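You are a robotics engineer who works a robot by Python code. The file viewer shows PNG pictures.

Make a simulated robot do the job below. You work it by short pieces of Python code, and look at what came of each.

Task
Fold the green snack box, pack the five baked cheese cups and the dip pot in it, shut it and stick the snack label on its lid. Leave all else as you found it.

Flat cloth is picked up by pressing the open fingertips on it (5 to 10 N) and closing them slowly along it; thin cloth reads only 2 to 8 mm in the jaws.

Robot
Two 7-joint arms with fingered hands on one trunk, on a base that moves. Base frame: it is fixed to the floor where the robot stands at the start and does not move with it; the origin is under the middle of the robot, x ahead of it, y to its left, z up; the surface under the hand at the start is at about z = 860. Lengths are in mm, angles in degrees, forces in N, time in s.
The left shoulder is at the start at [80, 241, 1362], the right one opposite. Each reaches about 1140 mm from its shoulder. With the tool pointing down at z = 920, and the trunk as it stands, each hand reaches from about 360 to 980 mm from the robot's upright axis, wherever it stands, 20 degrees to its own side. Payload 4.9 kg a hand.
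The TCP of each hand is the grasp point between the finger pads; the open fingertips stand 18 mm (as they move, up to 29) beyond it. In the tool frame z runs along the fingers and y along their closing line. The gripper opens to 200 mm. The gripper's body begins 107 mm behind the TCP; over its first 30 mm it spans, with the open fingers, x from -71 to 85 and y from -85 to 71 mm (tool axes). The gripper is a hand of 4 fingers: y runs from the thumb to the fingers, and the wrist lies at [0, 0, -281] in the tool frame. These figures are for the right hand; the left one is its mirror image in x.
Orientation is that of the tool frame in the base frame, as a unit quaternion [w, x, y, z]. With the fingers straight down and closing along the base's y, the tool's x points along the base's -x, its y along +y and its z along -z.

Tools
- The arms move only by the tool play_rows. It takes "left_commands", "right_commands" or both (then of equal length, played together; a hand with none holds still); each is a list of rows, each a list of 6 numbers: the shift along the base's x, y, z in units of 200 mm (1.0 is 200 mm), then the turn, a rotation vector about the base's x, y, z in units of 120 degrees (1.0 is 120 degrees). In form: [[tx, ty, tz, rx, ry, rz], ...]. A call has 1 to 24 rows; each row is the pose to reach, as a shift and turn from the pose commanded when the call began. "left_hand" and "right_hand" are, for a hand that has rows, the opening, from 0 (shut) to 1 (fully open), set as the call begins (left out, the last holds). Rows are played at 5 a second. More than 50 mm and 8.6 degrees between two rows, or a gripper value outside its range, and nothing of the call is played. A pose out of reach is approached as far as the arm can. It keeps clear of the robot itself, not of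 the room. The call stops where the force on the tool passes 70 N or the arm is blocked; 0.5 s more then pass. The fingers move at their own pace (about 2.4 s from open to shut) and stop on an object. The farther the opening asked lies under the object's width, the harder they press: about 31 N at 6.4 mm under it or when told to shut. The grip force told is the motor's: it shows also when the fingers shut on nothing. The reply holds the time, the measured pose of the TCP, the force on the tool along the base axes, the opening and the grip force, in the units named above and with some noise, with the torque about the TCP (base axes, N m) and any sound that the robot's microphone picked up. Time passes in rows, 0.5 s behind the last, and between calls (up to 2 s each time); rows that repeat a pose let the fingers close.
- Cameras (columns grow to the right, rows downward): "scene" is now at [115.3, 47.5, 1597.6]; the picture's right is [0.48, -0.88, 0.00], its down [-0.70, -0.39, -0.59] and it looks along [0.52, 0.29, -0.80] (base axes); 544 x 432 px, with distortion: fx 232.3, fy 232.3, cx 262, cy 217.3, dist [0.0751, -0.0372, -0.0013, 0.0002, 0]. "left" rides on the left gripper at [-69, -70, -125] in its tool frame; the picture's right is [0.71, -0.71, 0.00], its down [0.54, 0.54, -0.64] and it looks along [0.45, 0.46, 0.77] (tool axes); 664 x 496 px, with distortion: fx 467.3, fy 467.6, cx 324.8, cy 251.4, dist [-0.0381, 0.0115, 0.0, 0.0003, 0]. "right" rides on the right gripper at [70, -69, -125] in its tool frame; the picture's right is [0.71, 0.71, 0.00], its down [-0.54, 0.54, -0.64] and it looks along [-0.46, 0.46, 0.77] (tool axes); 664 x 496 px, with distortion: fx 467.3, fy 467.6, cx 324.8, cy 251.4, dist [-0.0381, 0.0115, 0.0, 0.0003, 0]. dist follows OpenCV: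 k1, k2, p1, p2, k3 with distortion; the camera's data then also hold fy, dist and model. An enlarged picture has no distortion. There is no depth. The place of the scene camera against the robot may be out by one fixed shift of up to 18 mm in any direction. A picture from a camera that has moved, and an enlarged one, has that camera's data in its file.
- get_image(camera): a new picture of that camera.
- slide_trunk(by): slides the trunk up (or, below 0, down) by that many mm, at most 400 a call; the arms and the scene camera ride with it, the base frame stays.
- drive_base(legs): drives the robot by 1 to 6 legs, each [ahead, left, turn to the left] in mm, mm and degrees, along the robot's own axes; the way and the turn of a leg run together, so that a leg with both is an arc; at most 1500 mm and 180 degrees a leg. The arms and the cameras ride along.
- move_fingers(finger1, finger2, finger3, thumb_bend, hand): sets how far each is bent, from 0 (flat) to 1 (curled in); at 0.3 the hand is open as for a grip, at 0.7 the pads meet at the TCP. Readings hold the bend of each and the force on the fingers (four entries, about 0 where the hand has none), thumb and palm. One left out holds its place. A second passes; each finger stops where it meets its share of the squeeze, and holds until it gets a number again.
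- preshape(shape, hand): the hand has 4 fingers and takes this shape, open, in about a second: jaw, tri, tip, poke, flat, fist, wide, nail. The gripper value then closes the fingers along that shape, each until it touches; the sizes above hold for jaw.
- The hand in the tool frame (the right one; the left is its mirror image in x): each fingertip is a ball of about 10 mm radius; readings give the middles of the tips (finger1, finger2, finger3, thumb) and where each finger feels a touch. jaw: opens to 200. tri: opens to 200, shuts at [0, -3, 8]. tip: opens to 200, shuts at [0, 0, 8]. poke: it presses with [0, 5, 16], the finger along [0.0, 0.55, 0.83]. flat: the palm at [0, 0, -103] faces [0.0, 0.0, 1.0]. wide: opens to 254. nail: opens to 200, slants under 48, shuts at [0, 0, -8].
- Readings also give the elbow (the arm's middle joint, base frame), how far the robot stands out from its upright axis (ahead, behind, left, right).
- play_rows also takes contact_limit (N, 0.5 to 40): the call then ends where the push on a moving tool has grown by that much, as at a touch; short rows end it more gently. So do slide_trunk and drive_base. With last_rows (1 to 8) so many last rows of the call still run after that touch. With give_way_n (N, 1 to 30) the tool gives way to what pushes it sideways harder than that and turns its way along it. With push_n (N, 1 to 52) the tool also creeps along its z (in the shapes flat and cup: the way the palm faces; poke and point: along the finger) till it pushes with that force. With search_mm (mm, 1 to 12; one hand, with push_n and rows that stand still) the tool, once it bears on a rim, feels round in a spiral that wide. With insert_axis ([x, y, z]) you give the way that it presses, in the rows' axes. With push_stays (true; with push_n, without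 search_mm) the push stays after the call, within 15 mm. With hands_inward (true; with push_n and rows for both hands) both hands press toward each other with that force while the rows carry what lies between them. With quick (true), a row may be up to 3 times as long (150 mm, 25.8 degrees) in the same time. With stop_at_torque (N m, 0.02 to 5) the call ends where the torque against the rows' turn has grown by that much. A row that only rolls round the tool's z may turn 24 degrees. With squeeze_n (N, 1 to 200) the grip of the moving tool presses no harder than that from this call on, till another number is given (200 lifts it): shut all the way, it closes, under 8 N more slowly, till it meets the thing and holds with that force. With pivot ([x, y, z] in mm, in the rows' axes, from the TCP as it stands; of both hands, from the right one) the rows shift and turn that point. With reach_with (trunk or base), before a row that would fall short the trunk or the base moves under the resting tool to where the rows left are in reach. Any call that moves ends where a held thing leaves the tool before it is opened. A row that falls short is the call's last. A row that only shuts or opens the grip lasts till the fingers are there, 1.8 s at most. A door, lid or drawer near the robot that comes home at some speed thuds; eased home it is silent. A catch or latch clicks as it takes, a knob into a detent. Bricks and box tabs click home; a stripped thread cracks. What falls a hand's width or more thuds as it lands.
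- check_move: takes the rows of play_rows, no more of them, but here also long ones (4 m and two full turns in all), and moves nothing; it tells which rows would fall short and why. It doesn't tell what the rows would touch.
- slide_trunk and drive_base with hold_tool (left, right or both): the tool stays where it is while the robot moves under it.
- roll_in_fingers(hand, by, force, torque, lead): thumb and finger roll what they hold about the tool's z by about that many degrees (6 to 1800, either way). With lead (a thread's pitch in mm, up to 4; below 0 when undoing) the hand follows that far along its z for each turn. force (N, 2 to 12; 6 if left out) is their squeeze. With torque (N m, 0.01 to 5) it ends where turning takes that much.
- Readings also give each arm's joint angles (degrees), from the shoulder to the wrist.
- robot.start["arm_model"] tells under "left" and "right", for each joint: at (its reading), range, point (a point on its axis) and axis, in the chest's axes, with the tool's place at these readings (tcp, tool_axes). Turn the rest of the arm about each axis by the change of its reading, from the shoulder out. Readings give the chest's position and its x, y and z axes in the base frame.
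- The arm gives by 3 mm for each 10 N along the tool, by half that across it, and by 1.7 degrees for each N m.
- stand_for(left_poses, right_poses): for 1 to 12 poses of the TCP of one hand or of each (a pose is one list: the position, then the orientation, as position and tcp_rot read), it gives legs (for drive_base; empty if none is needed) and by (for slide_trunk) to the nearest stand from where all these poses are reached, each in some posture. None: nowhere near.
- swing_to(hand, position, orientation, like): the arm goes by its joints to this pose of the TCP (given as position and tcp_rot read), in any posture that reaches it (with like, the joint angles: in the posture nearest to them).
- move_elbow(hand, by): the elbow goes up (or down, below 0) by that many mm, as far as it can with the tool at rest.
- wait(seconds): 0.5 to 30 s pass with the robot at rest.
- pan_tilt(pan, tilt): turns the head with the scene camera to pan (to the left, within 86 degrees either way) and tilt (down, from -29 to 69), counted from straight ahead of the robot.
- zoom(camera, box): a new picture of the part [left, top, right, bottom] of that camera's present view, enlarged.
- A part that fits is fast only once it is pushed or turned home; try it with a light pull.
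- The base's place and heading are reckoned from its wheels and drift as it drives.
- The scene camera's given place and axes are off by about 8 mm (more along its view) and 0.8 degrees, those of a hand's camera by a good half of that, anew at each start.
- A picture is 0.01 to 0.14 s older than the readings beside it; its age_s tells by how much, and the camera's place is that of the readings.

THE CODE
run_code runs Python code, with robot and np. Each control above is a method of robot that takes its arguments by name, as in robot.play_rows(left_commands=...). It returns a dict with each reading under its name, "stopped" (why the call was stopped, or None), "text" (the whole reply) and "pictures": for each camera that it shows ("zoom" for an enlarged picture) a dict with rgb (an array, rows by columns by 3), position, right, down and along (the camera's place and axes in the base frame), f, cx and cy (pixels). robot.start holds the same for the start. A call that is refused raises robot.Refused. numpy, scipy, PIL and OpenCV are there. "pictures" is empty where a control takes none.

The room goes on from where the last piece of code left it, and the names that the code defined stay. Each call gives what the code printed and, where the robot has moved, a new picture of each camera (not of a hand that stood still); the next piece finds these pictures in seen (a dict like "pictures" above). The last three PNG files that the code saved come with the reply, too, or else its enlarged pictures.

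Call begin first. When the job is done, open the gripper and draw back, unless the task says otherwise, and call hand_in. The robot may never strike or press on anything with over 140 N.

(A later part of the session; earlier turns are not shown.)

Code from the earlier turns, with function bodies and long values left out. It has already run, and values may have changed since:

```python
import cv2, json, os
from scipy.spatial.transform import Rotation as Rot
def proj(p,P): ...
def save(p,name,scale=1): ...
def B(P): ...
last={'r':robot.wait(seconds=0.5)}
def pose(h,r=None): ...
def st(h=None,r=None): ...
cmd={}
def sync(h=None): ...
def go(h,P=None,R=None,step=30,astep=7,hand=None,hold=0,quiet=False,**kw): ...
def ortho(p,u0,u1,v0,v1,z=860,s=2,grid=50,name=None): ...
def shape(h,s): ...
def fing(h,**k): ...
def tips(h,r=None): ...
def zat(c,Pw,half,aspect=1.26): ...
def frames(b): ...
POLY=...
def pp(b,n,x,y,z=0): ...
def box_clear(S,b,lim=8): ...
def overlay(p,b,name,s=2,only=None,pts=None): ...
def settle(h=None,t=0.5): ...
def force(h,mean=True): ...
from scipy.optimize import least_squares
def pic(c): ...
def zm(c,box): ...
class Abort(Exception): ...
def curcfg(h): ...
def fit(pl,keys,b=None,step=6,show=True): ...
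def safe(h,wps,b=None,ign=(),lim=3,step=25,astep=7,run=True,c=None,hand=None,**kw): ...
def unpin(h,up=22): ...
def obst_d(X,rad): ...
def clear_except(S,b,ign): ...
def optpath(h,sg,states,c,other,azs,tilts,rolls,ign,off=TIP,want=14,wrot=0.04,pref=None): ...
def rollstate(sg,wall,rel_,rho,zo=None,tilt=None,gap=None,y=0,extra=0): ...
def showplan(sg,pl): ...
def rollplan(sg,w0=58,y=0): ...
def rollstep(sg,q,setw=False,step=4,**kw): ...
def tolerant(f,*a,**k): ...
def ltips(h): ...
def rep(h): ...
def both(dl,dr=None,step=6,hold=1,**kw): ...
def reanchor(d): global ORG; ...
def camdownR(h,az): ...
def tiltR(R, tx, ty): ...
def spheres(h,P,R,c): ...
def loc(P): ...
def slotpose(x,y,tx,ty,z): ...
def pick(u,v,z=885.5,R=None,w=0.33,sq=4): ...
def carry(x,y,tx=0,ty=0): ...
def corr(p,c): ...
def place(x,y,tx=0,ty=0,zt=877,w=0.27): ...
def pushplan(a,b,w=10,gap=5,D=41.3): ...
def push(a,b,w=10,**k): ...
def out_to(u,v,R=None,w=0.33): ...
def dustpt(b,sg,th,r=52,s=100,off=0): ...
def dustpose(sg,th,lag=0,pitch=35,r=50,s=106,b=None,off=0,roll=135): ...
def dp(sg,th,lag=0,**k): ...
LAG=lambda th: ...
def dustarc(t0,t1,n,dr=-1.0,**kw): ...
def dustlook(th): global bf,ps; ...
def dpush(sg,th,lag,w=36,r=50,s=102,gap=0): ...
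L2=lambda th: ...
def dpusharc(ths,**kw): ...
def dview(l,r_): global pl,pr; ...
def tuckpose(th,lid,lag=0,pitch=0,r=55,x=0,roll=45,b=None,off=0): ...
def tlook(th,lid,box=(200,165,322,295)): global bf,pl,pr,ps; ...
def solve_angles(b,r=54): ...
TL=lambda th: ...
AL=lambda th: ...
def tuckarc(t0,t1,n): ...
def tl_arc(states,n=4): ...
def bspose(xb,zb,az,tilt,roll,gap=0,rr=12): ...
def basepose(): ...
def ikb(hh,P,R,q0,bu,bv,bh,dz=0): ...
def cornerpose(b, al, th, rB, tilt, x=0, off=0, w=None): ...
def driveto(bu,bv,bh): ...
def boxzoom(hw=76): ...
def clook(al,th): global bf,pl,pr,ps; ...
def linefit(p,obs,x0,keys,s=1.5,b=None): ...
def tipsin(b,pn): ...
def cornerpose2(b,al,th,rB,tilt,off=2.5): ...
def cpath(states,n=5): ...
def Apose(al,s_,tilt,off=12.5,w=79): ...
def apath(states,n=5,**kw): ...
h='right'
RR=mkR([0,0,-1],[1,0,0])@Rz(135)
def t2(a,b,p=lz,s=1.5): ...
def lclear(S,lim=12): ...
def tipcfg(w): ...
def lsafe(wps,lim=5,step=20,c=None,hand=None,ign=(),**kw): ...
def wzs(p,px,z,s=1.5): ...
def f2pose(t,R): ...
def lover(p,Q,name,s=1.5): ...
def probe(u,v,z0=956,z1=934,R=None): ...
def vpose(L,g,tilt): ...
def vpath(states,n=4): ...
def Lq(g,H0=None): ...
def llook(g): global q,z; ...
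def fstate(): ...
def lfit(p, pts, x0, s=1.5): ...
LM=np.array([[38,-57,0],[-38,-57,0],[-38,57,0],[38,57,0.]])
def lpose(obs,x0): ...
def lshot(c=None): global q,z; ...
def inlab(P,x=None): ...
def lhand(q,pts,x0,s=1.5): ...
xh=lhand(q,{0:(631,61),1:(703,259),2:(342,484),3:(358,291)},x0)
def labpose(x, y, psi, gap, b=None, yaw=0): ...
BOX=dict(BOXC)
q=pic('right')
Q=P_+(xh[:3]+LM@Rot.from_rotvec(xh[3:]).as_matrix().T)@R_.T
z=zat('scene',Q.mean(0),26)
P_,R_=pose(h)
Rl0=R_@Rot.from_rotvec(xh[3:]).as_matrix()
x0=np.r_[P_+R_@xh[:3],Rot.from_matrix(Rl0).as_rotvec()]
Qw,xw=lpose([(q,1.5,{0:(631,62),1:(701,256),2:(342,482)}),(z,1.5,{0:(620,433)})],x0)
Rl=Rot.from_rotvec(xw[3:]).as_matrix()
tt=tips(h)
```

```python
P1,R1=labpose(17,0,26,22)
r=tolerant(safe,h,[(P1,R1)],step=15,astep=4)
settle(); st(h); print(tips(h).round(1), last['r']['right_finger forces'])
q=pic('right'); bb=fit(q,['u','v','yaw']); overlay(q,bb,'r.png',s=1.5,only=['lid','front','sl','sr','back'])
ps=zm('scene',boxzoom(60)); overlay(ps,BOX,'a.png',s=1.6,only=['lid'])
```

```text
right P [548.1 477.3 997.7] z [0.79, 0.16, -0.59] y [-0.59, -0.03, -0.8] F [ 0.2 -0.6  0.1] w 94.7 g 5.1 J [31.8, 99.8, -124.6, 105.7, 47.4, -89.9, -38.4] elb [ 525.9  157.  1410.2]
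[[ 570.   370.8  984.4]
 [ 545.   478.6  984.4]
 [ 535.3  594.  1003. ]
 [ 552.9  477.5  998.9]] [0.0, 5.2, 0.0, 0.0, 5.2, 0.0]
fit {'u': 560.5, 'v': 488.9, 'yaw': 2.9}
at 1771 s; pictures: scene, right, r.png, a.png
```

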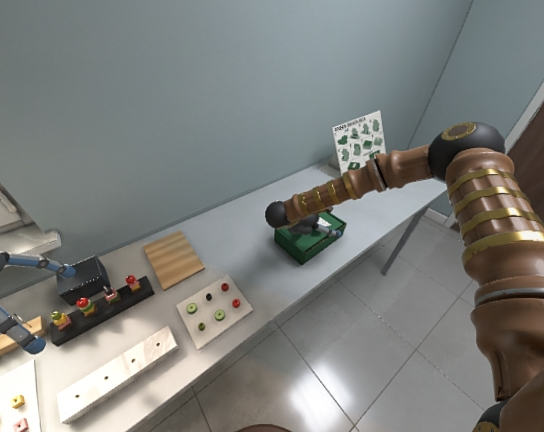

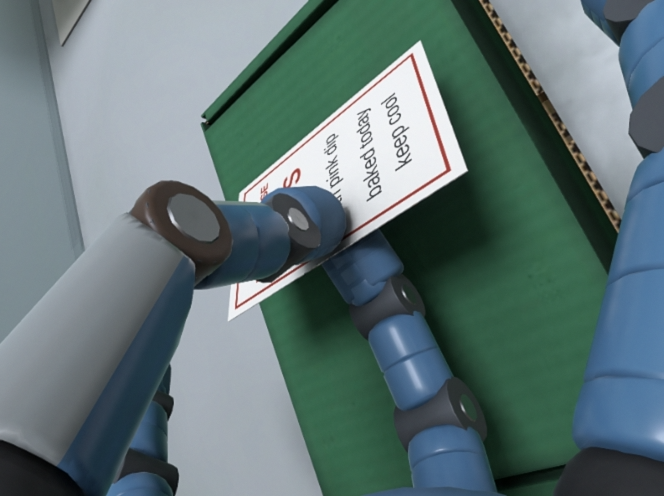

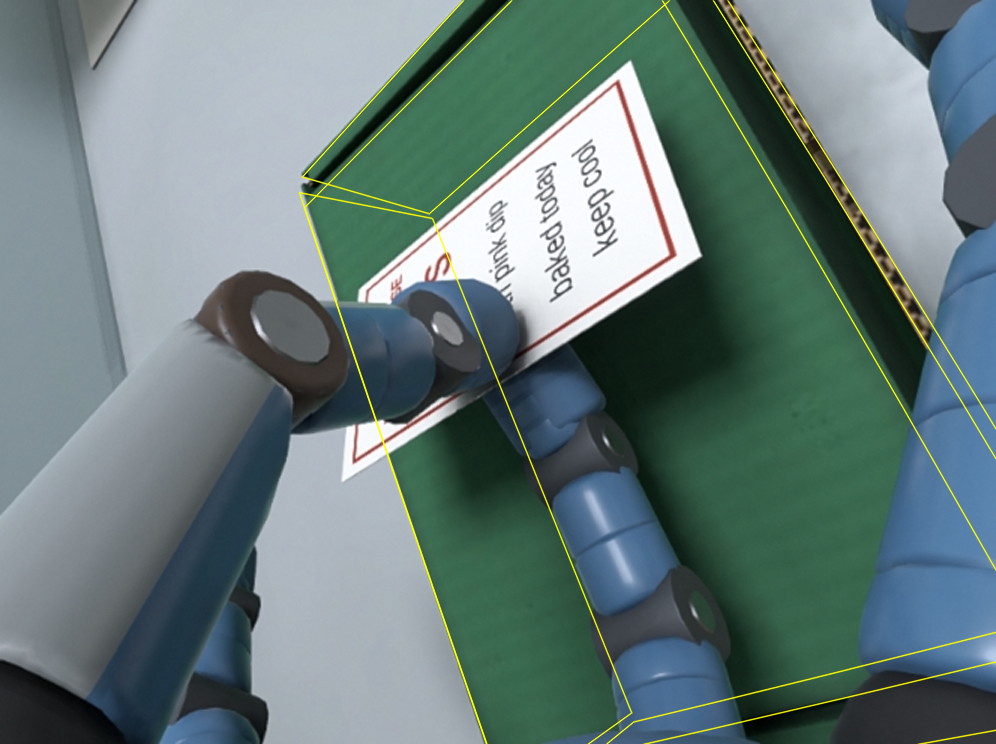

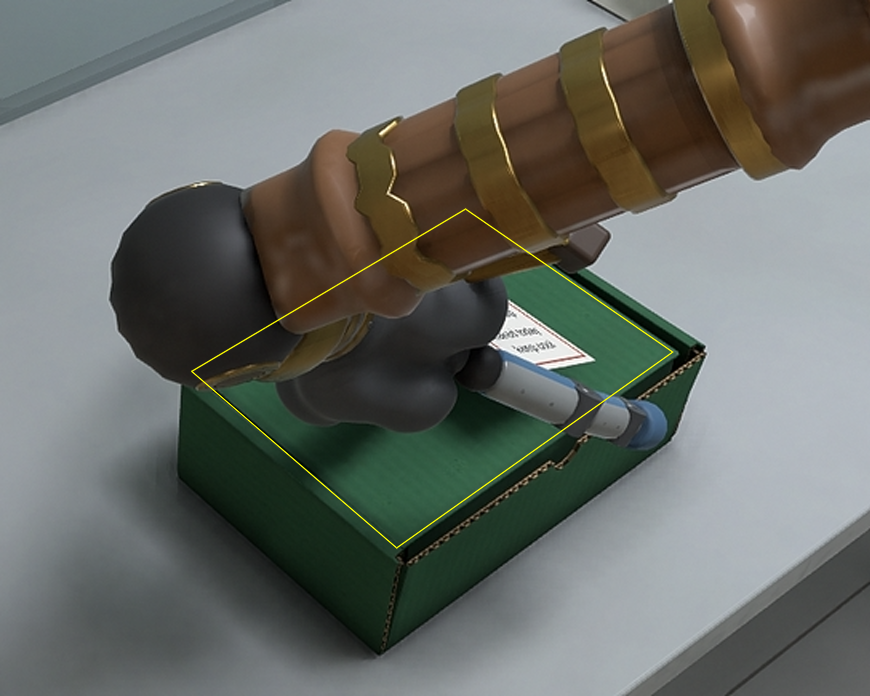

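```python
BOXs=BOX; BOX=bb
yc=loc(pp(BOX,'lid',0,80,-1.5))[1]; print('lid middle y',yc, 'z',pp(BOX,'lid',0,80,-1.5))
P1,R1=labpose(17.5,yc-0.5,25.5,7)
r=tolerant(safe,h,[(P1,R1)],step=6,astep=3,contact_limit=2); print(r['stopped'])
settle(); st(h); print(tips(h).round(1), last['r']['right_finger forces'])
q=pic('right'); P_,R_=pose(h)
Q=P_+(xh[:3]+LM@Rot.from_rotvec(xh[3:]).as_matrix().T)@R_.T
lover(q,Q,'r.png'); 
ps=zm('scene',boxzoom(50)); lover(ps,Q,'a.png',s=1.6)
print(box_clear(spheres(h,*pose(h),curcfg(h)),BOX,25))
```

```text
lid middle y 8.368246195945908 z [560.1 497.2 938.4]
None
right P [552.1 489.7 981.3] z [0.79, 0.16, -0.58] y [-0.59, -0.02, -0.81] F [-0.3  0.8 -0.5] w 94.7 g 5.0 J [30.4, 97.9, -125.4, 102.6, 46.1, -89.2, -38.6] elb [ 519.8  164.8 1392.8]
[[574.  383.2 967.4]
 [549.  491.  968. ]
 [539.3 606.3 987.3]
 [556.9 489.8 982.5]] [0.1, 5.2, 0.0, 0.0, 5.2, 0.1]
{'lid': (12.9, 'f2p')}
at 1773 s; pictures: scene, right, r.png, a.png
```

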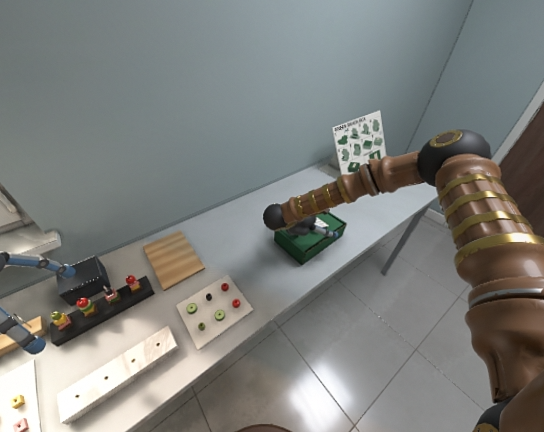

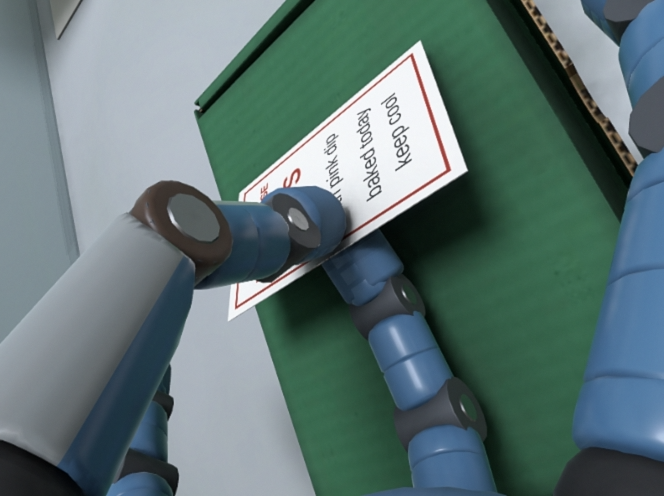

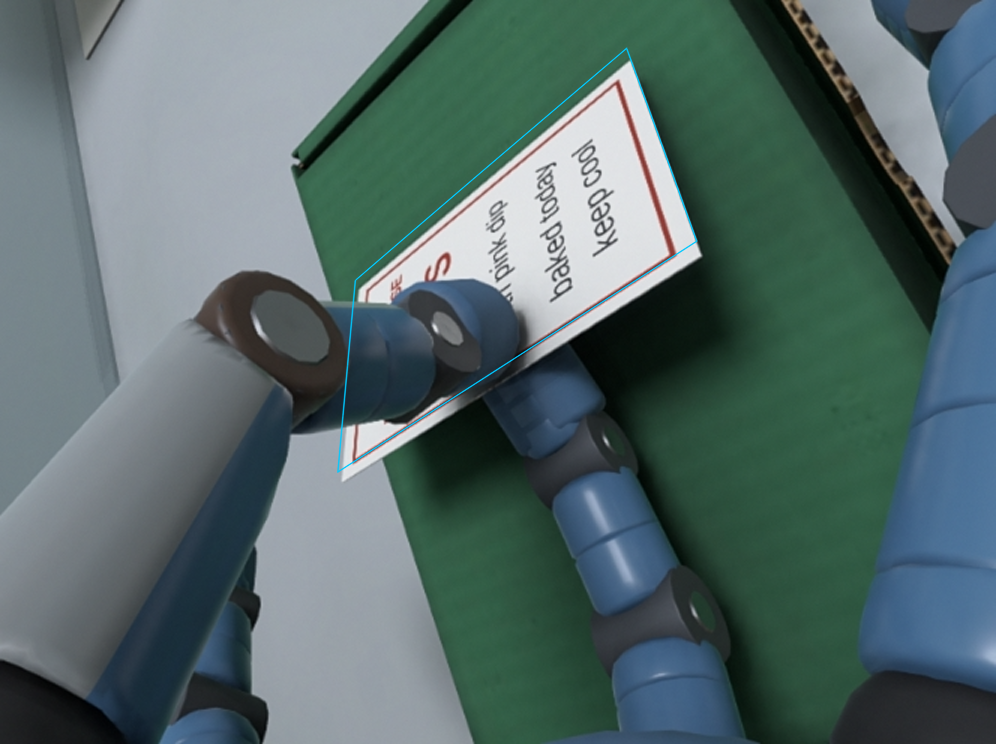

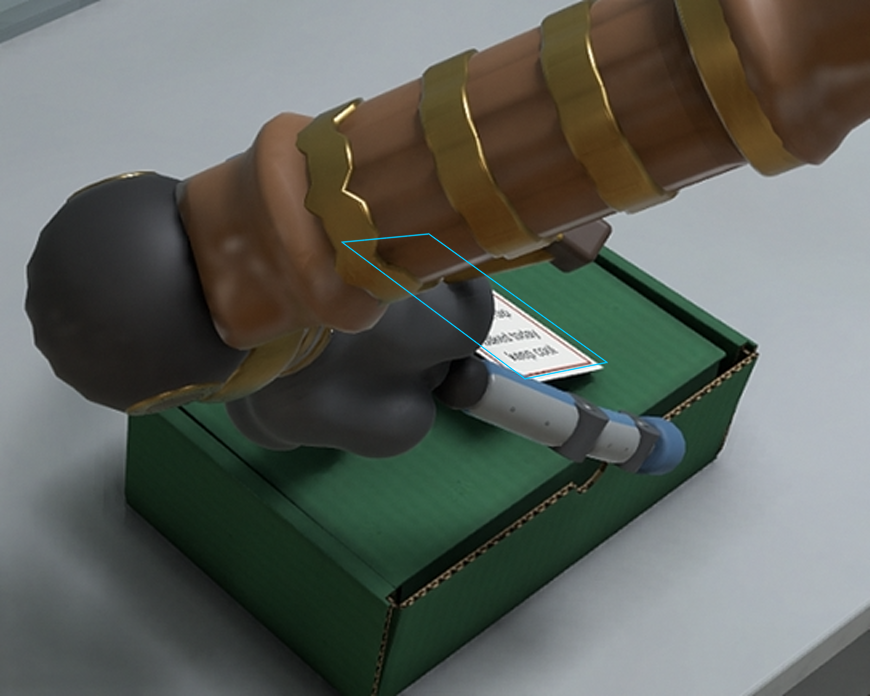

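```python
def lcorn(q):
    im=q['rgb'].astype(float); g=im.min(2)
    m=(g>170).astype(np.uint8); m[:,480:]=0; m[230:,:]=0; m[:,:330]=0
    n,lab,stt,_=cv2.connectedComponentsWithStats(m)
    out=[]
    gg=cv2.cvtColor(np.ascontiguousarray(q['rgb']),cv2.COLOR_RGB2GRAY)
    ys,xs=np.nonzero(m); 
    i=np.argmin(ys-0.25*xs); j=np.argmax(xs+0.2*ys)
    c=np.array([[xs[i],ys[i]],[xs[j],ys[j]]],np.float32).reshape(-1,1,2)
    cv2.cornerSubPix(gg,c,(3,3),(-1,-1),(3,30,0.01)); return c.reshape(-1,2).round(1).tolist()
print(lcorn(q))
c0=np.array(lcorn(q))
for i in range(5):
    r=tolerant(go,h,cmd[h][0]+[0,0,-2],hold=1,quiet=True); q=pic('right'); c=np.array(lcorn(q))
    print(pose(h)[0],force(h),c.tolist(),last['r']['right_finger forces'])
    if np.abs(c-c0).max()>1.5: break
save(q,'r.png',1.5); ps=zm('scene',boxzoom(36)); save(ps,'a.png',1.5)
```

```text
[[419.79998779296875, 39.70000076293945], [467.5, 170.1999969482422]]
[550.9 489.6 980.7] [-0.3 -0.2  1.5] [[419.79998779296875, 39.70000076293945], [467.5, 170.1999969482422]] [0.0, 5.2, 0.0, 0.0, 5.1, 0.0]
[551.7 489.7 978.6] [0.3 1.2 0.4] [[419.70001220703125, 39.79999923706055], [467.5, 170.3000030517578]] [0.0, 5.2, 0.0, 0.1, 5.2, 0.0]
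[552.2 488.9 975.6] [-0.   0.1 -1.1] [[419.79998779296875, 39.70000076293945], [467.3999938964844, 170.3000030517578]] [0.0, 5.3, 0.0, 0.0, 5.2, 0.0]
[551.3 489.8 974.1] [-0.3 -0.3  0.3] [[419.20001220703125, 39.099998474121094], [467.70001220703125, 170.39999389648438]] [0.0, 5.2, 0.0, 0.0, 5.1, 0.0]
[552.2 490.4 972.3] [-0.2 -0.5 -0.5] [[416.20001220703125, 34.70000076293945], [468.70001220703125, 172.0]] [0.0, 5.2, 0.0, 0.1, 5.3, 0.0]
at 1776 s; pictures: scene, right, r.png, a.png
```

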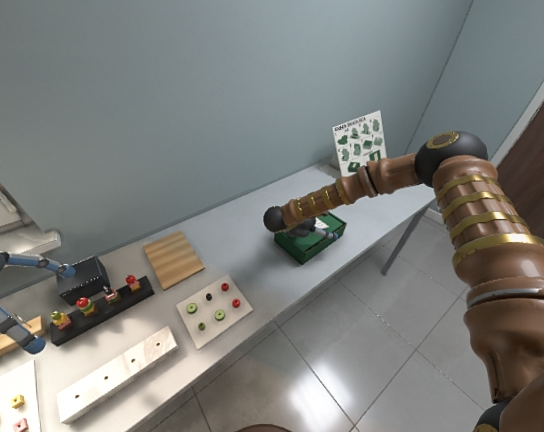

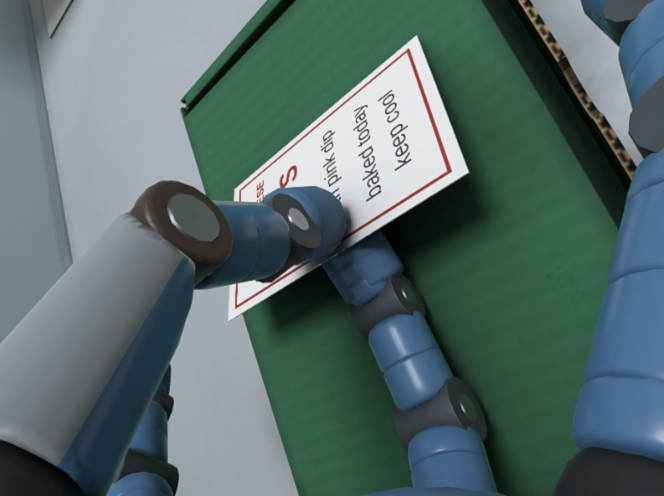

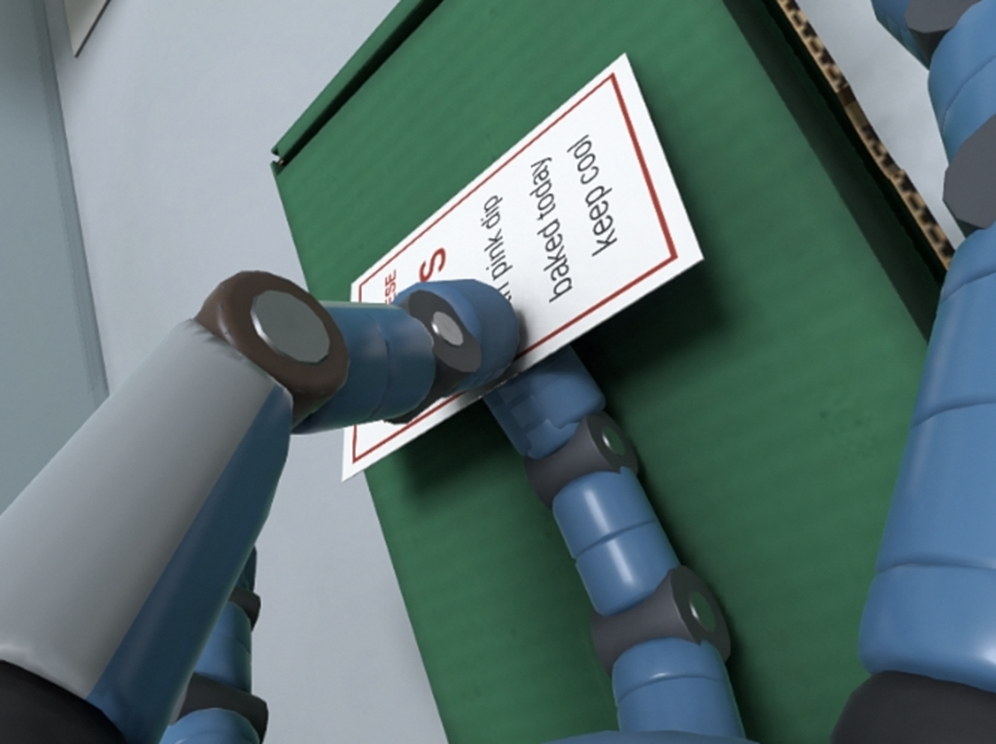

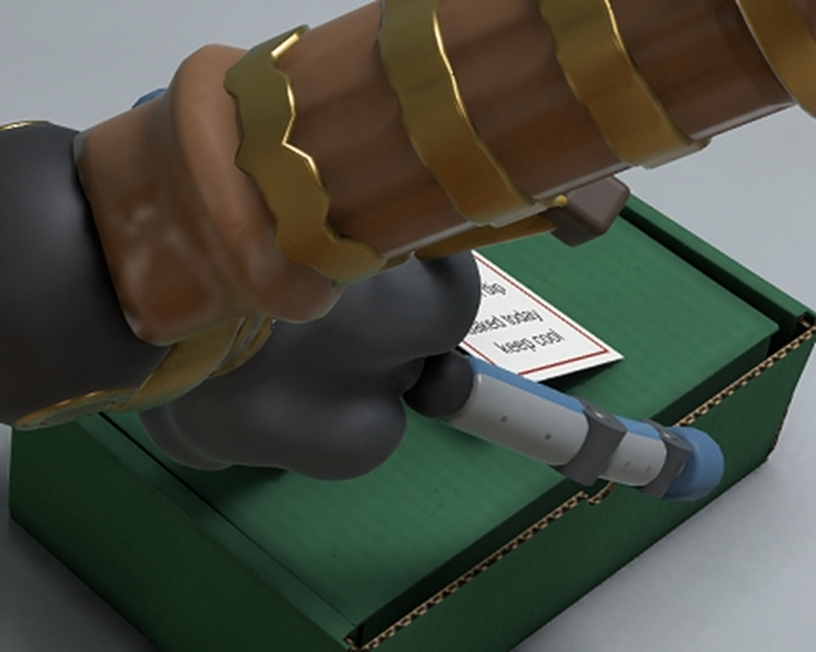

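```python
def onlid(p,px,s=1.5,b=None):
    b=b or BOX;F=frames(b)['lid']
    f=lambda x:(proj(p,B(pp(b,'lid',x[0],x[1],-2)))[0]+.5)*s-.5-np.array(px)
    x=least_squares(f,[0,80]).x; return x.round(1),loc(pp(b,'lid',x[0],x[1],-2)).round(1)
print('FR',onlid(q,(625,53)),'BR',onlid(q,(351,284)))
print('lid BR corner',onlid(q,(277,172)),'back edge pt',onlid(q,(443,743)),'front edge',onlid(q,(722,0)),onlid(q,(926,340)),'right edge',onlid(q,(445,0)))
print(last['r']['text'][-900:])
```

```text
FR (array([ 53.6, 138.5]), array([ 53.6, -50.1,  75.8])) BR (array([54.8, 25.8]), array([54.8, 62.6, 79. ]))
lid BR corner (array([115.8,   8.7]), array([115.8,  79.6,  79.5])) back edge pt (array([-89.9,   0.8]), array([-89.9,  87.5,  79.7])) front edge (array([ 47.2, 163.3]), array([ 47.2, -74.9,  75.1])) (array([-43.5, 161.9]), array([-43.5, -73.5,  75.1])) right edge (array([112.3, 100. ]), array([112.3, -11.6,  76.9]))
746.2, -69.1, 972.3]
right_tcp_rot: [0.23, -0.377, 0.806, -0.393]
right_wrist_force: [-0.5, -0.2, -0.5]
right_moment: [-0.03, 0.0, -0.01]
right_grip_width: 94.7
right_gripper_force: 5.2
right_shape: fingers
right_bend: [0.3, 0.7, 0.25, 0.72]
right_finger forces: [0.0, 5.2, 0.0, 0.1, 5.3, 0.0]
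right_fingertips: [[109.3, 0.9, 8.2], [-0.8, 12.5, 5.6], [-117.4, -0.2, 5.3], [0.5, -3.8, 3.1]]
right_touch: [-, [-0.3, 5.0, 5.1], -, [0.5, 5.5, 4.7]]
right_joint angles: [29.9, 97.5, -126.5, 102.0, 45.9, -88.5, -37.9]
right_elbow: [487.6, -268.4, 1388.3]
right joints allow a turn about the tool's z of: [290.0, -140.0]
trunk travel left (down, up): [-374.0, 466.0]
robot x, y, heading: [-97.9, 10.0, 16.2]
stands out: [899.0, 300.0, 771.0, 523.0]
chest position: [-93.6, 16.7, 1353.9]
chest axes: [[0.9594, 0.2821, -0.0039], [-0.2821, 0.9594, -0.0013], [0.0034, 0.0023, 1.0]]
head pan, tilt: [-9.9, 41.9]
at 1776 s; pictures: none, as the robot has not moved
```

```python
try:
    r=fing(h,finger2=0.695,thumb_bend=0.65); print(r['stopped'])
except Abort as e: print(e)
settle(); st(h); print(last['r']['right_fingertips'], last['r']['right_finger forces'],last['r']['right_bend'])
q=pic('right'); save(q,'r.png',1.5); ps=zm('scene',boxzoom(36)); save(ps,'a.png',1.5)
```

```text
None
right P [552.2 490.4 972.2] z [0.79, 0.16, -0.59] y [-0.59, -0.03, -0.81] F [ 0.2  0.5 -0.9] w 96.7 g 0.0 J [29.9, 97.5, -126.5, 102.0, 45.9, -88.5, -37.9] elb [ 516.5  165.8 1388.3]
[[109.3, 0.9, 8.2], [-0.5, 12.5, 8.7], [-117.4, -0.2, 5.3], [0.3, -21.8, 8.4]] [0.1, 0.0, 0.1, 0.1, 0.1, 0.0] [0.3, 0.69, 0.25, 0.65]
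at 1777 s; pictures: scene, r.png, a.png
```

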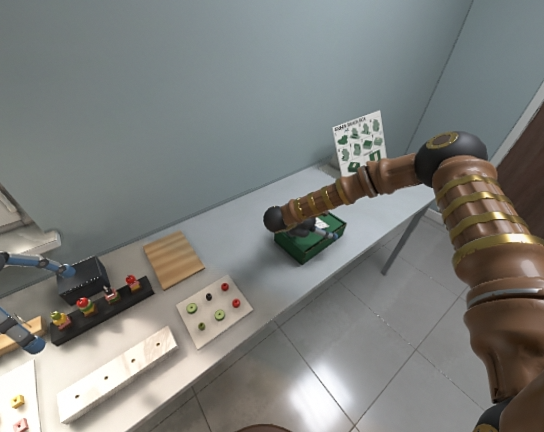

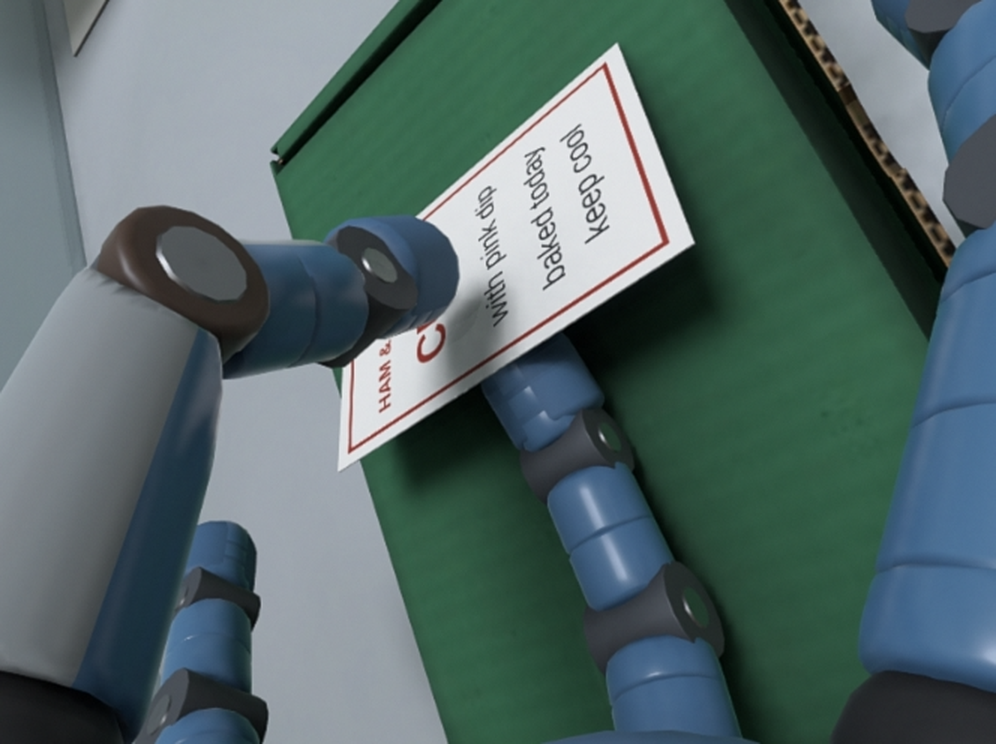

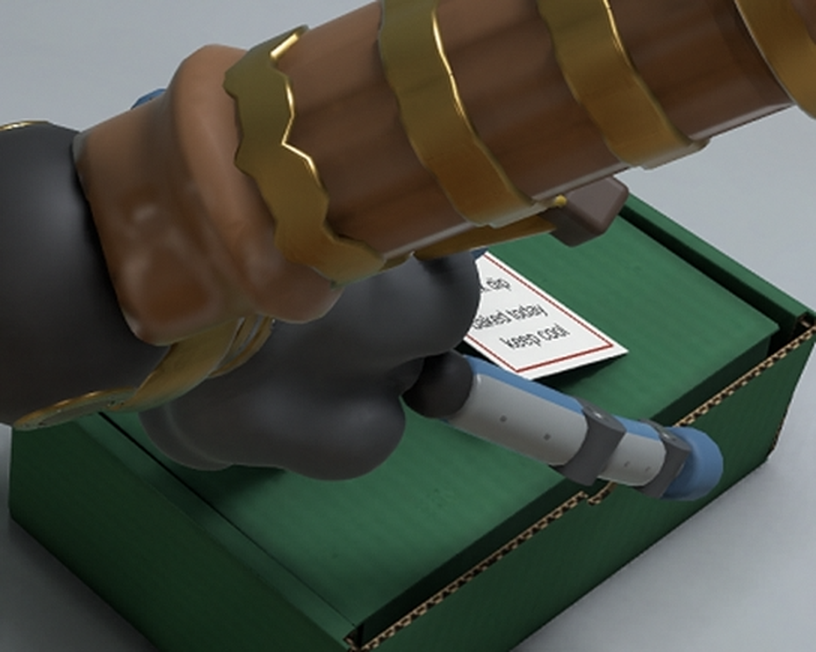

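```python
print('FR',onlid(q,(617,43)))
F=frames(BOX)['lid'];nl=-F[:3,2];eyl=-F[:3,1];exl=np.cross(eyl,nl)
sync(h)
t2_=np.array(last['r']['right_fingertips'][1]); P_,R_=cmd[h]; T=P_+R_@t2_
R2=Rot.from_rotvec(eyl*np.radians(7)).as_matrix()@R_; T2=T+np.array([0,0,-6.])-exl*2
P2=T2-R2@t2_; print(T,T2,box_clear(spheres(h,P2,R2,curcfg(h)),BOX,25))
r=tolerant(go,h,P2,R2,step=1.5,astep=1.5,contact_limit=2); print(r['stopped'])
settle(); print(tips(h).round(1), last['r']['right_finger forces'])
q=pic('right'); save(q,'r.png',1.5); ps=zm('scene',boxzoom(36)); save(ps,'a.png',1.5)
```

```text
FR (array([ 57.4, 138. ]), array([ 57.4, -49.6,  75.8]))
[551.7 491.9 957.1] [549.7 491.8 951.1] {'front': (13.8, 'f1d'), 'lid': (1.7, 'f2d')}
right P [549.5 490.1 965.4] z [0.72, 0.16, -0.68] y [-0.68, -0.04, -0.73] F [-0.7  1.1  0.8] w 96.7 g 0.0 J [33.0, 97.6, -123.6, 102.1, 49.2, -83.7, -41.4] elb [ 530.9  150.8 1391.8]
None
[[570.3 383.8 949.6]
 [547.4 491.8 950.6]
 [537.3 606.9 972.7]
 [570.7 492.  975.8]] [0.1, 0.1, 0.0, 0.1, 0.0, 0.0]
at 1780 s; pictures: scene, right, r.png, a.png
```

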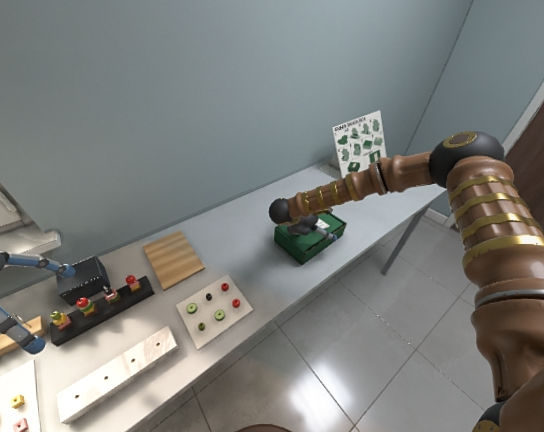

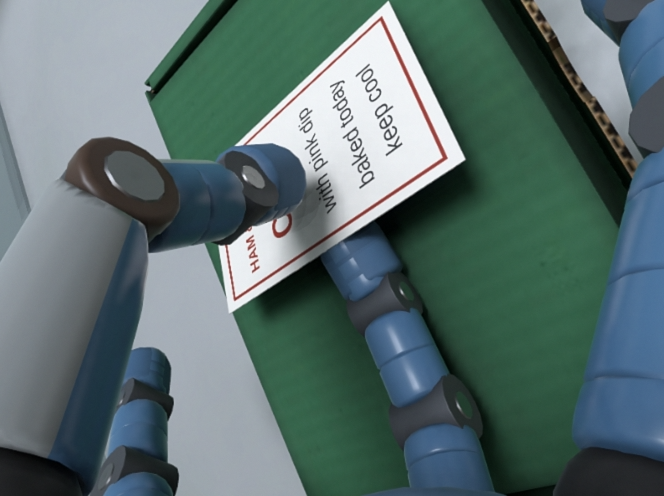

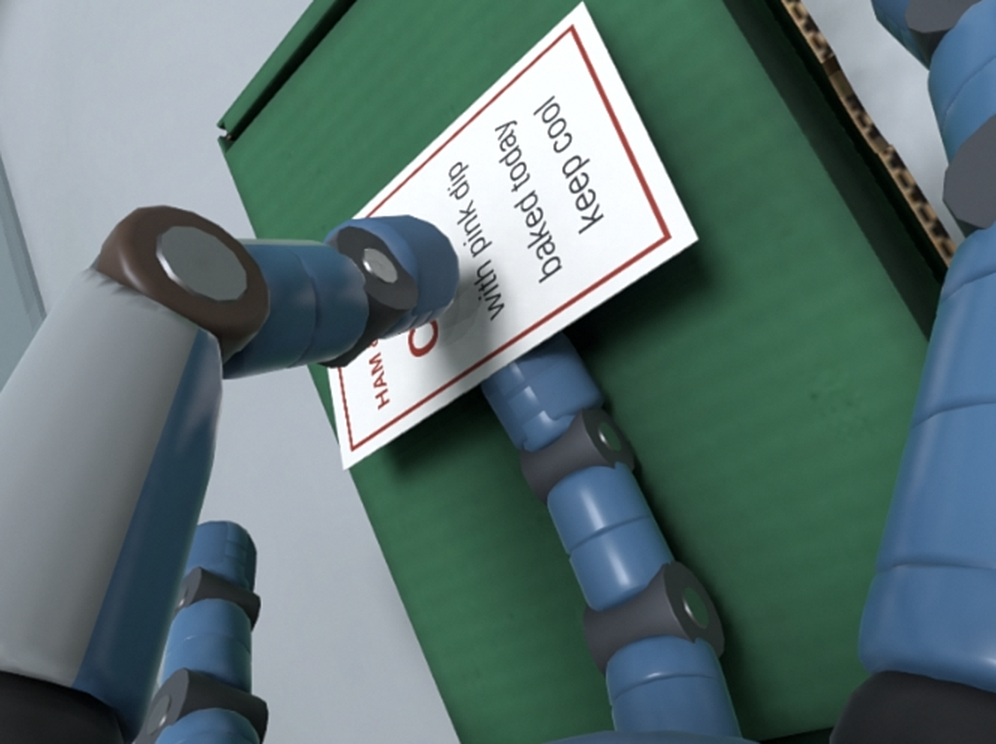

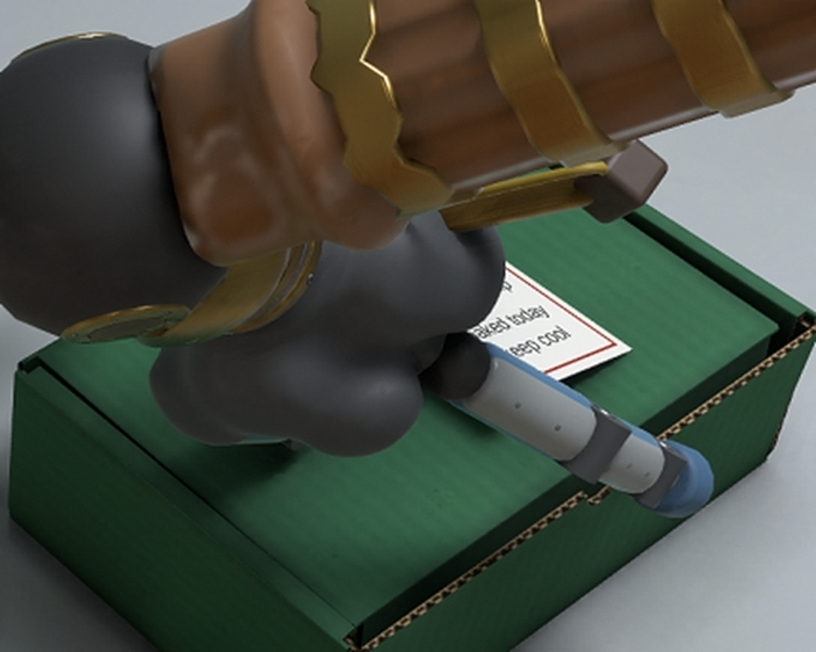

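```python
print('FR',onlid(q,(583,1)))
r=tolerant(go,h,cmd[h][0]-exl*4,step=1); settle()
q=pic('right'); save(q,'r.png',1.5)
```

```text
FR (array([ 59.4, 138.1]), array([ 59.4, -49.7,  75.8]))
right P [546.4 489.8 966.5] z [0.72, 0.16, -0.68] y [-0.68, -0.03, -0.73] F [ 0.2 -0.7  0.5] w 96.7 g 0.0 J [33.0, 97.5, -123.4, 102.5, 49.2, -83.9, -41.0] elb [ 532.2  147.  1388.4]
at 1781 s; pictures: scene, right, r.png
```

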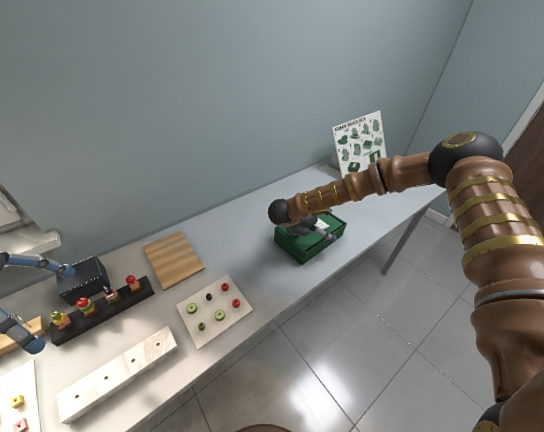

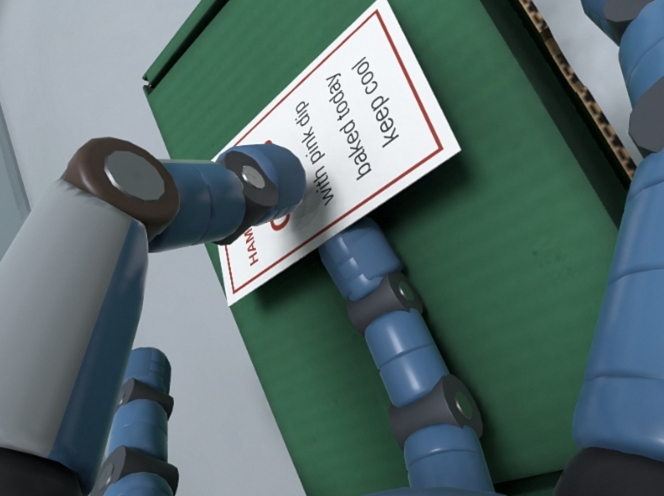

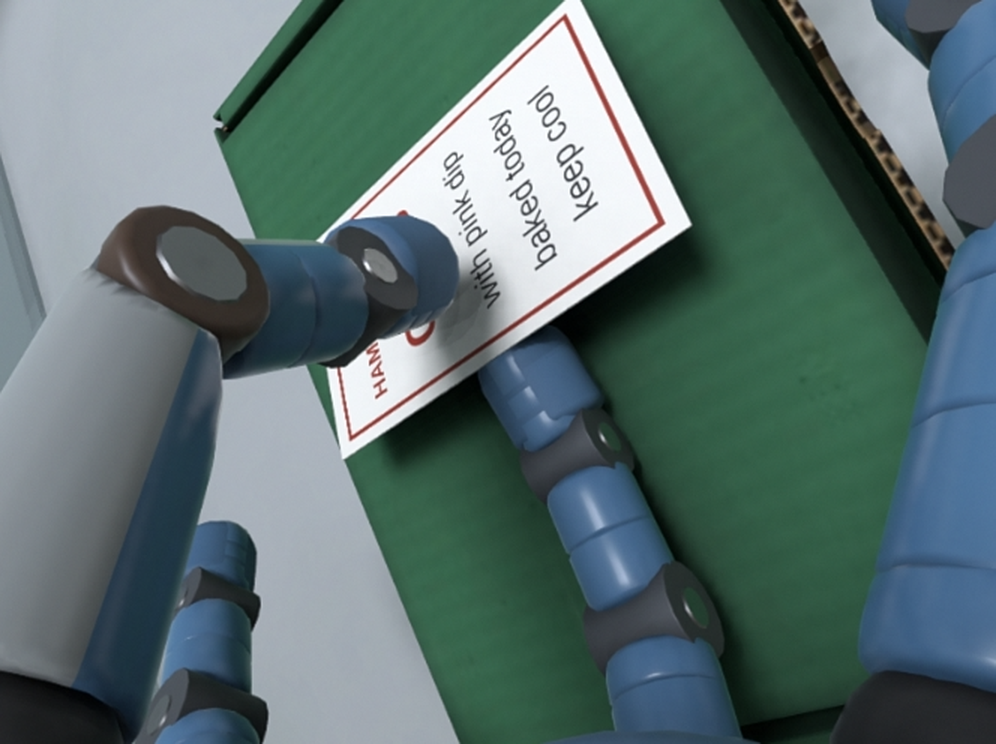

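```python
r=tolerant(go,h,cmd[h][0]-exl*36+[0,0,3],step=40,hold=2); print(r['stopped'])
r=tolerant(go,h,cmd[h][0]+[10,0,55],step=20); settle()
q=pic('right'); save(q,'r.png',1.5); ps=zm('scene',boxzoom(50)); save(ps,'a.png',1.5)
```

```text
right P [509.5 484.9 967.7] z [0.72, 0.16, -0.68] y [-0.68, -0.03, -0.73] F [-0.1  0.1 -0.2] w 96.7 g 0.0 J [30.6, 97.1, -123.1, 104.7, 50.0, -87.0, -37.8] elb [ 521.2  165.2 1390.7]
None
right P [ 520.9  486.6 1022.8] z [0.72, 0.16, -0.68] y [-0.68, -0.03, -0.73] F [-0.1  0.4  0.7] w 96.7 g 0.0 J [33.3, 101.3, -119.2, 107.0, 53.3, -87.8, -41.3] elb [ 527.8  146.  1427.4]
at 1784 s; pictures: scene, right, r.png, a.png
```

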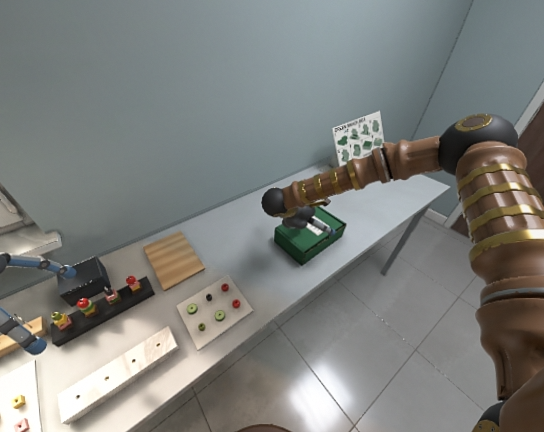

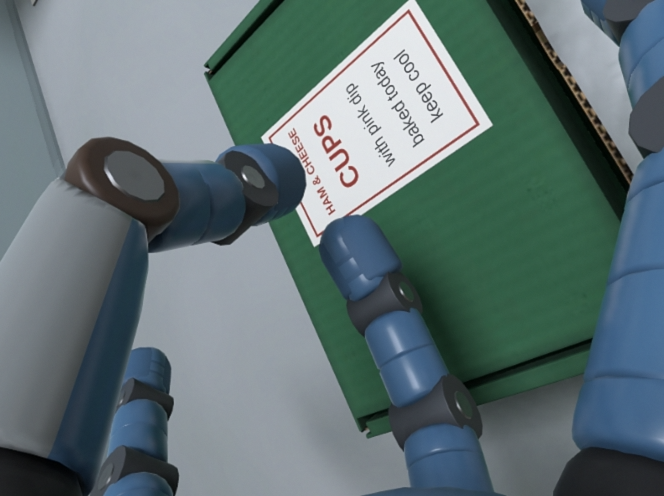

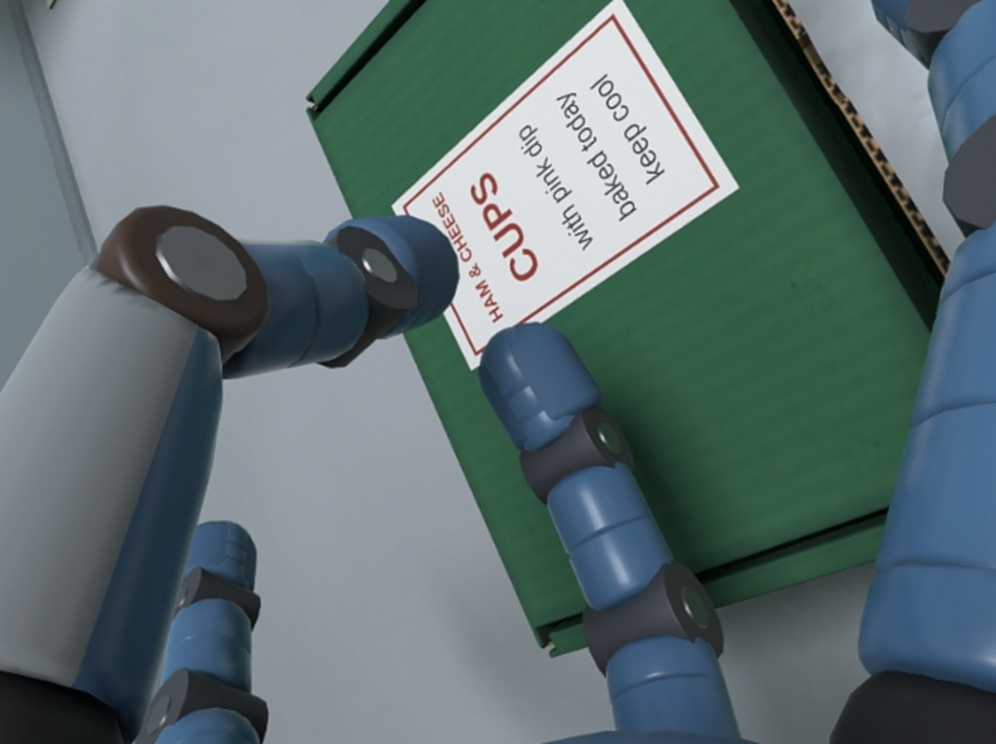

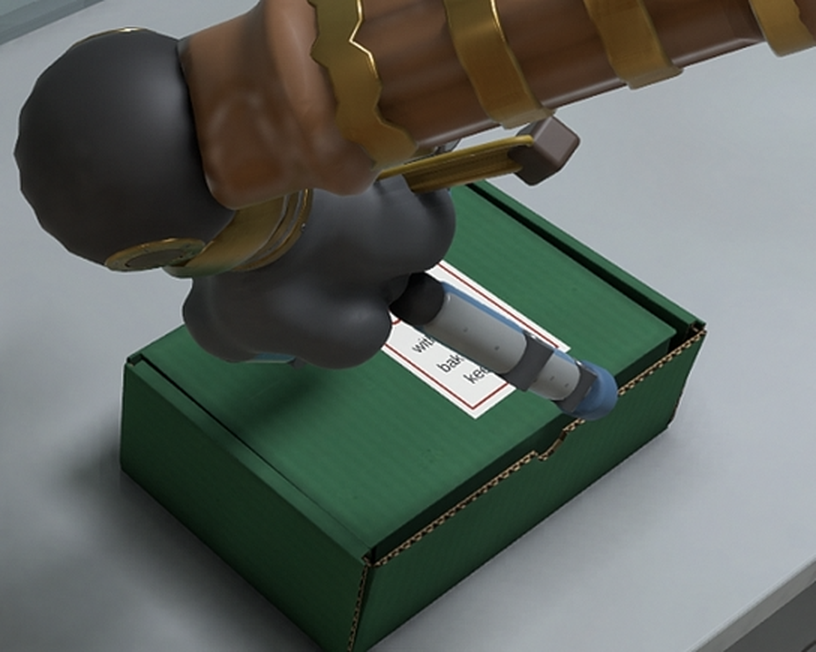

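```python
print('FL',onlid(q,(739,187)),'BL',onlid(q,(472,370)),'BR',onlid(q,(392,205)))
print('lid BR',onlid(q,(311,115)),'lid BL',onlid(q,(540,640)),'left edge',onlid(q,(887,509)))
r=safe(h,[([520,480,1080],cmd[h][1]),([540,470,1130],RR)],step=25,astep=7); settle(); st(h)
shape(h,'jaw'); settle()
q=pic('right'); save(q,'r.png',1.5)
zc=zm('scene',(335,128,395,182)); save(zc,'z.png',1.4)
```

```text
FL (array([-15.4, 139.7]), array([-15.4, -51.3,  75.8])) BL (array([-17. ,  27.2]), array([-17. ,  61.2,  78.9])) BR (array([58.3, 26.1]), array([58.3, 62.3, 79. ]))
lid BR (array([118.3,   7.8]), array([118.3,  80.5,  79.5])) lid BL (array([-116.8,    3.7]), array([-116.8,   84.6,   79.6])) left edge (array([-114.6,  130.8]), array([-114.6,  -42.4,   76. ]))
right P [ 537.2  468.  1129.3] z [-0.01, 0.0, -1.0] y [-0.71, -0.71, 0.0] F [-0.5 -0.2 -0.5] w 96.7 g 0.1 J [47.5, 103.7, -98.5, 87.0, 104.3, -82.0, -125.1] elb [ 568.6   49.4 1458. ]
at 1789 s; pictures: scene, right, r.png, z.png
```

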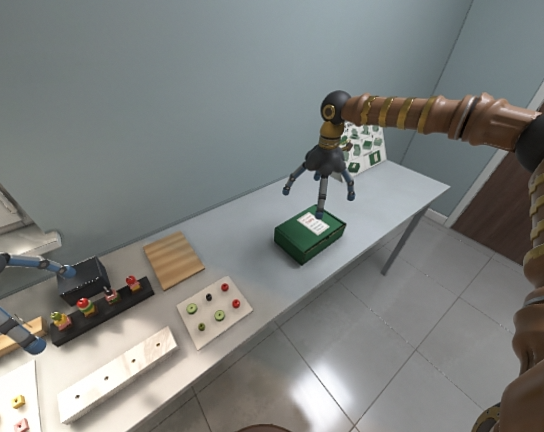

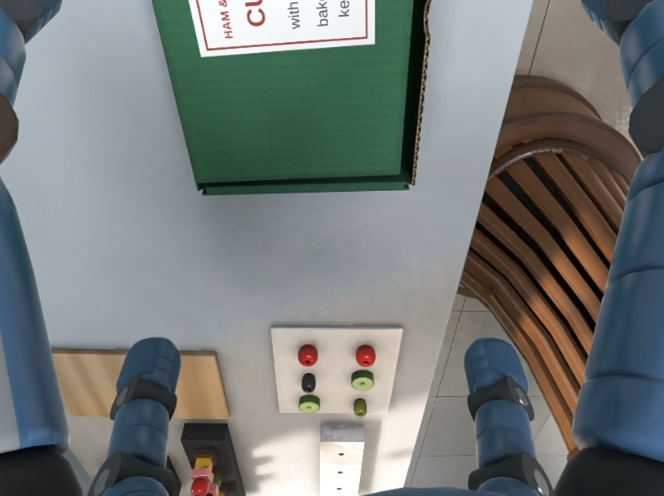

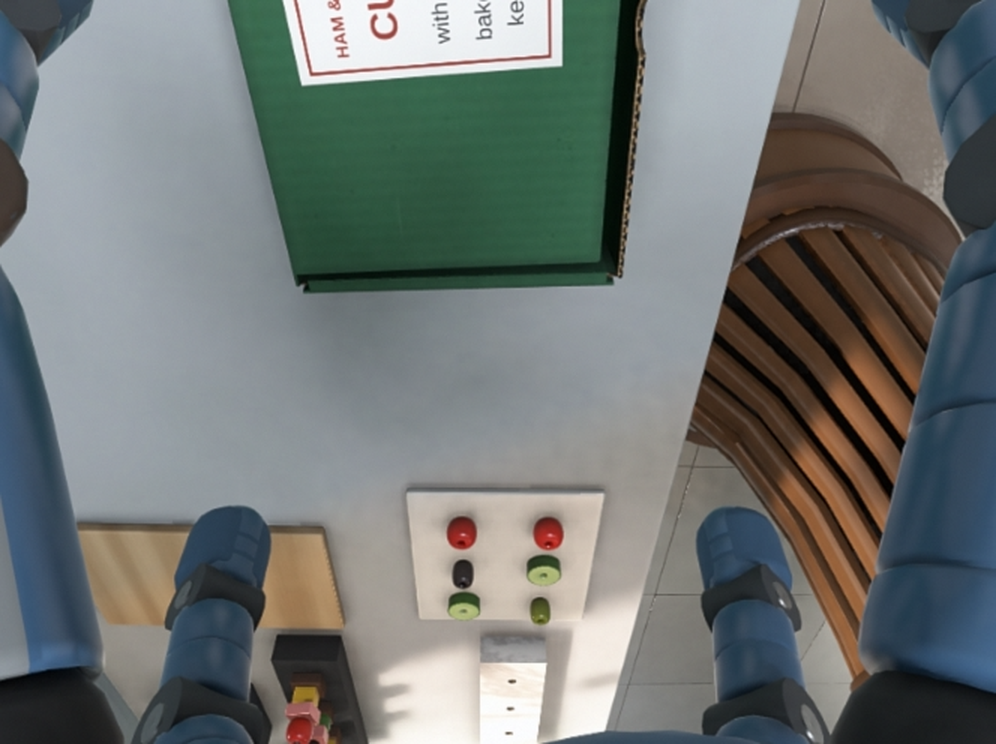

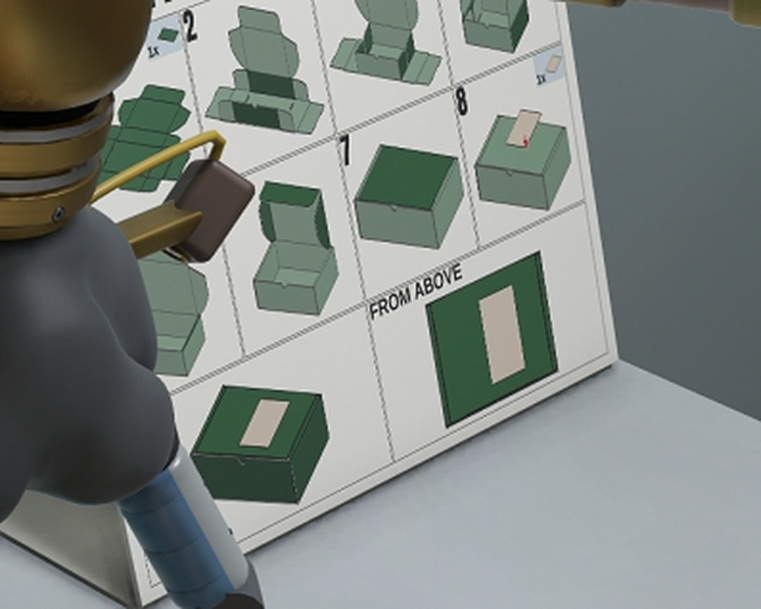

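```python
Hh=cv2.getPerspectiveTransform(np.float32([[426,303],[540,251],[557,371],[446,428]]),np.float32([[-127,84],[127,84],[127,-84],[-127,-84]]))
lc=cv2.perspectiveTransform(np.float32([[[479,300],[512,285],[525,369],[491,385]]]),Hh)[0];print(lc.round(1),lc.mean(0))
r=safe(h,[([680,480,1130],RR)],step=25,astep=7); settle(); st(h)
q=pic('right'); save(q,'r.png',1.5)
ortho(q,410,710,380,600,z=938,s=3,grid=0,name='o.png')
```

```text
[[-18.7  57.3]
 [ 55.6  56.9]
 [ 57.1 -59.9]
 [-20.6 -58.4]] [18.3 -1. ]
right P [ 679.2  478.4 1130.4] z [0.0, 0.0, -1.0] y [-0.71, -0.71, -0.0] F [-0.8 -0.2  0. ] w 198.7 g 0.1 J [44.7, 100.1, -98.8, 63.6, 102.7, -86.4, -144.9] elb [ 566.7   71.5 1426.4]
at 1792 s; pictures: scene, right, r.png, o.png
```

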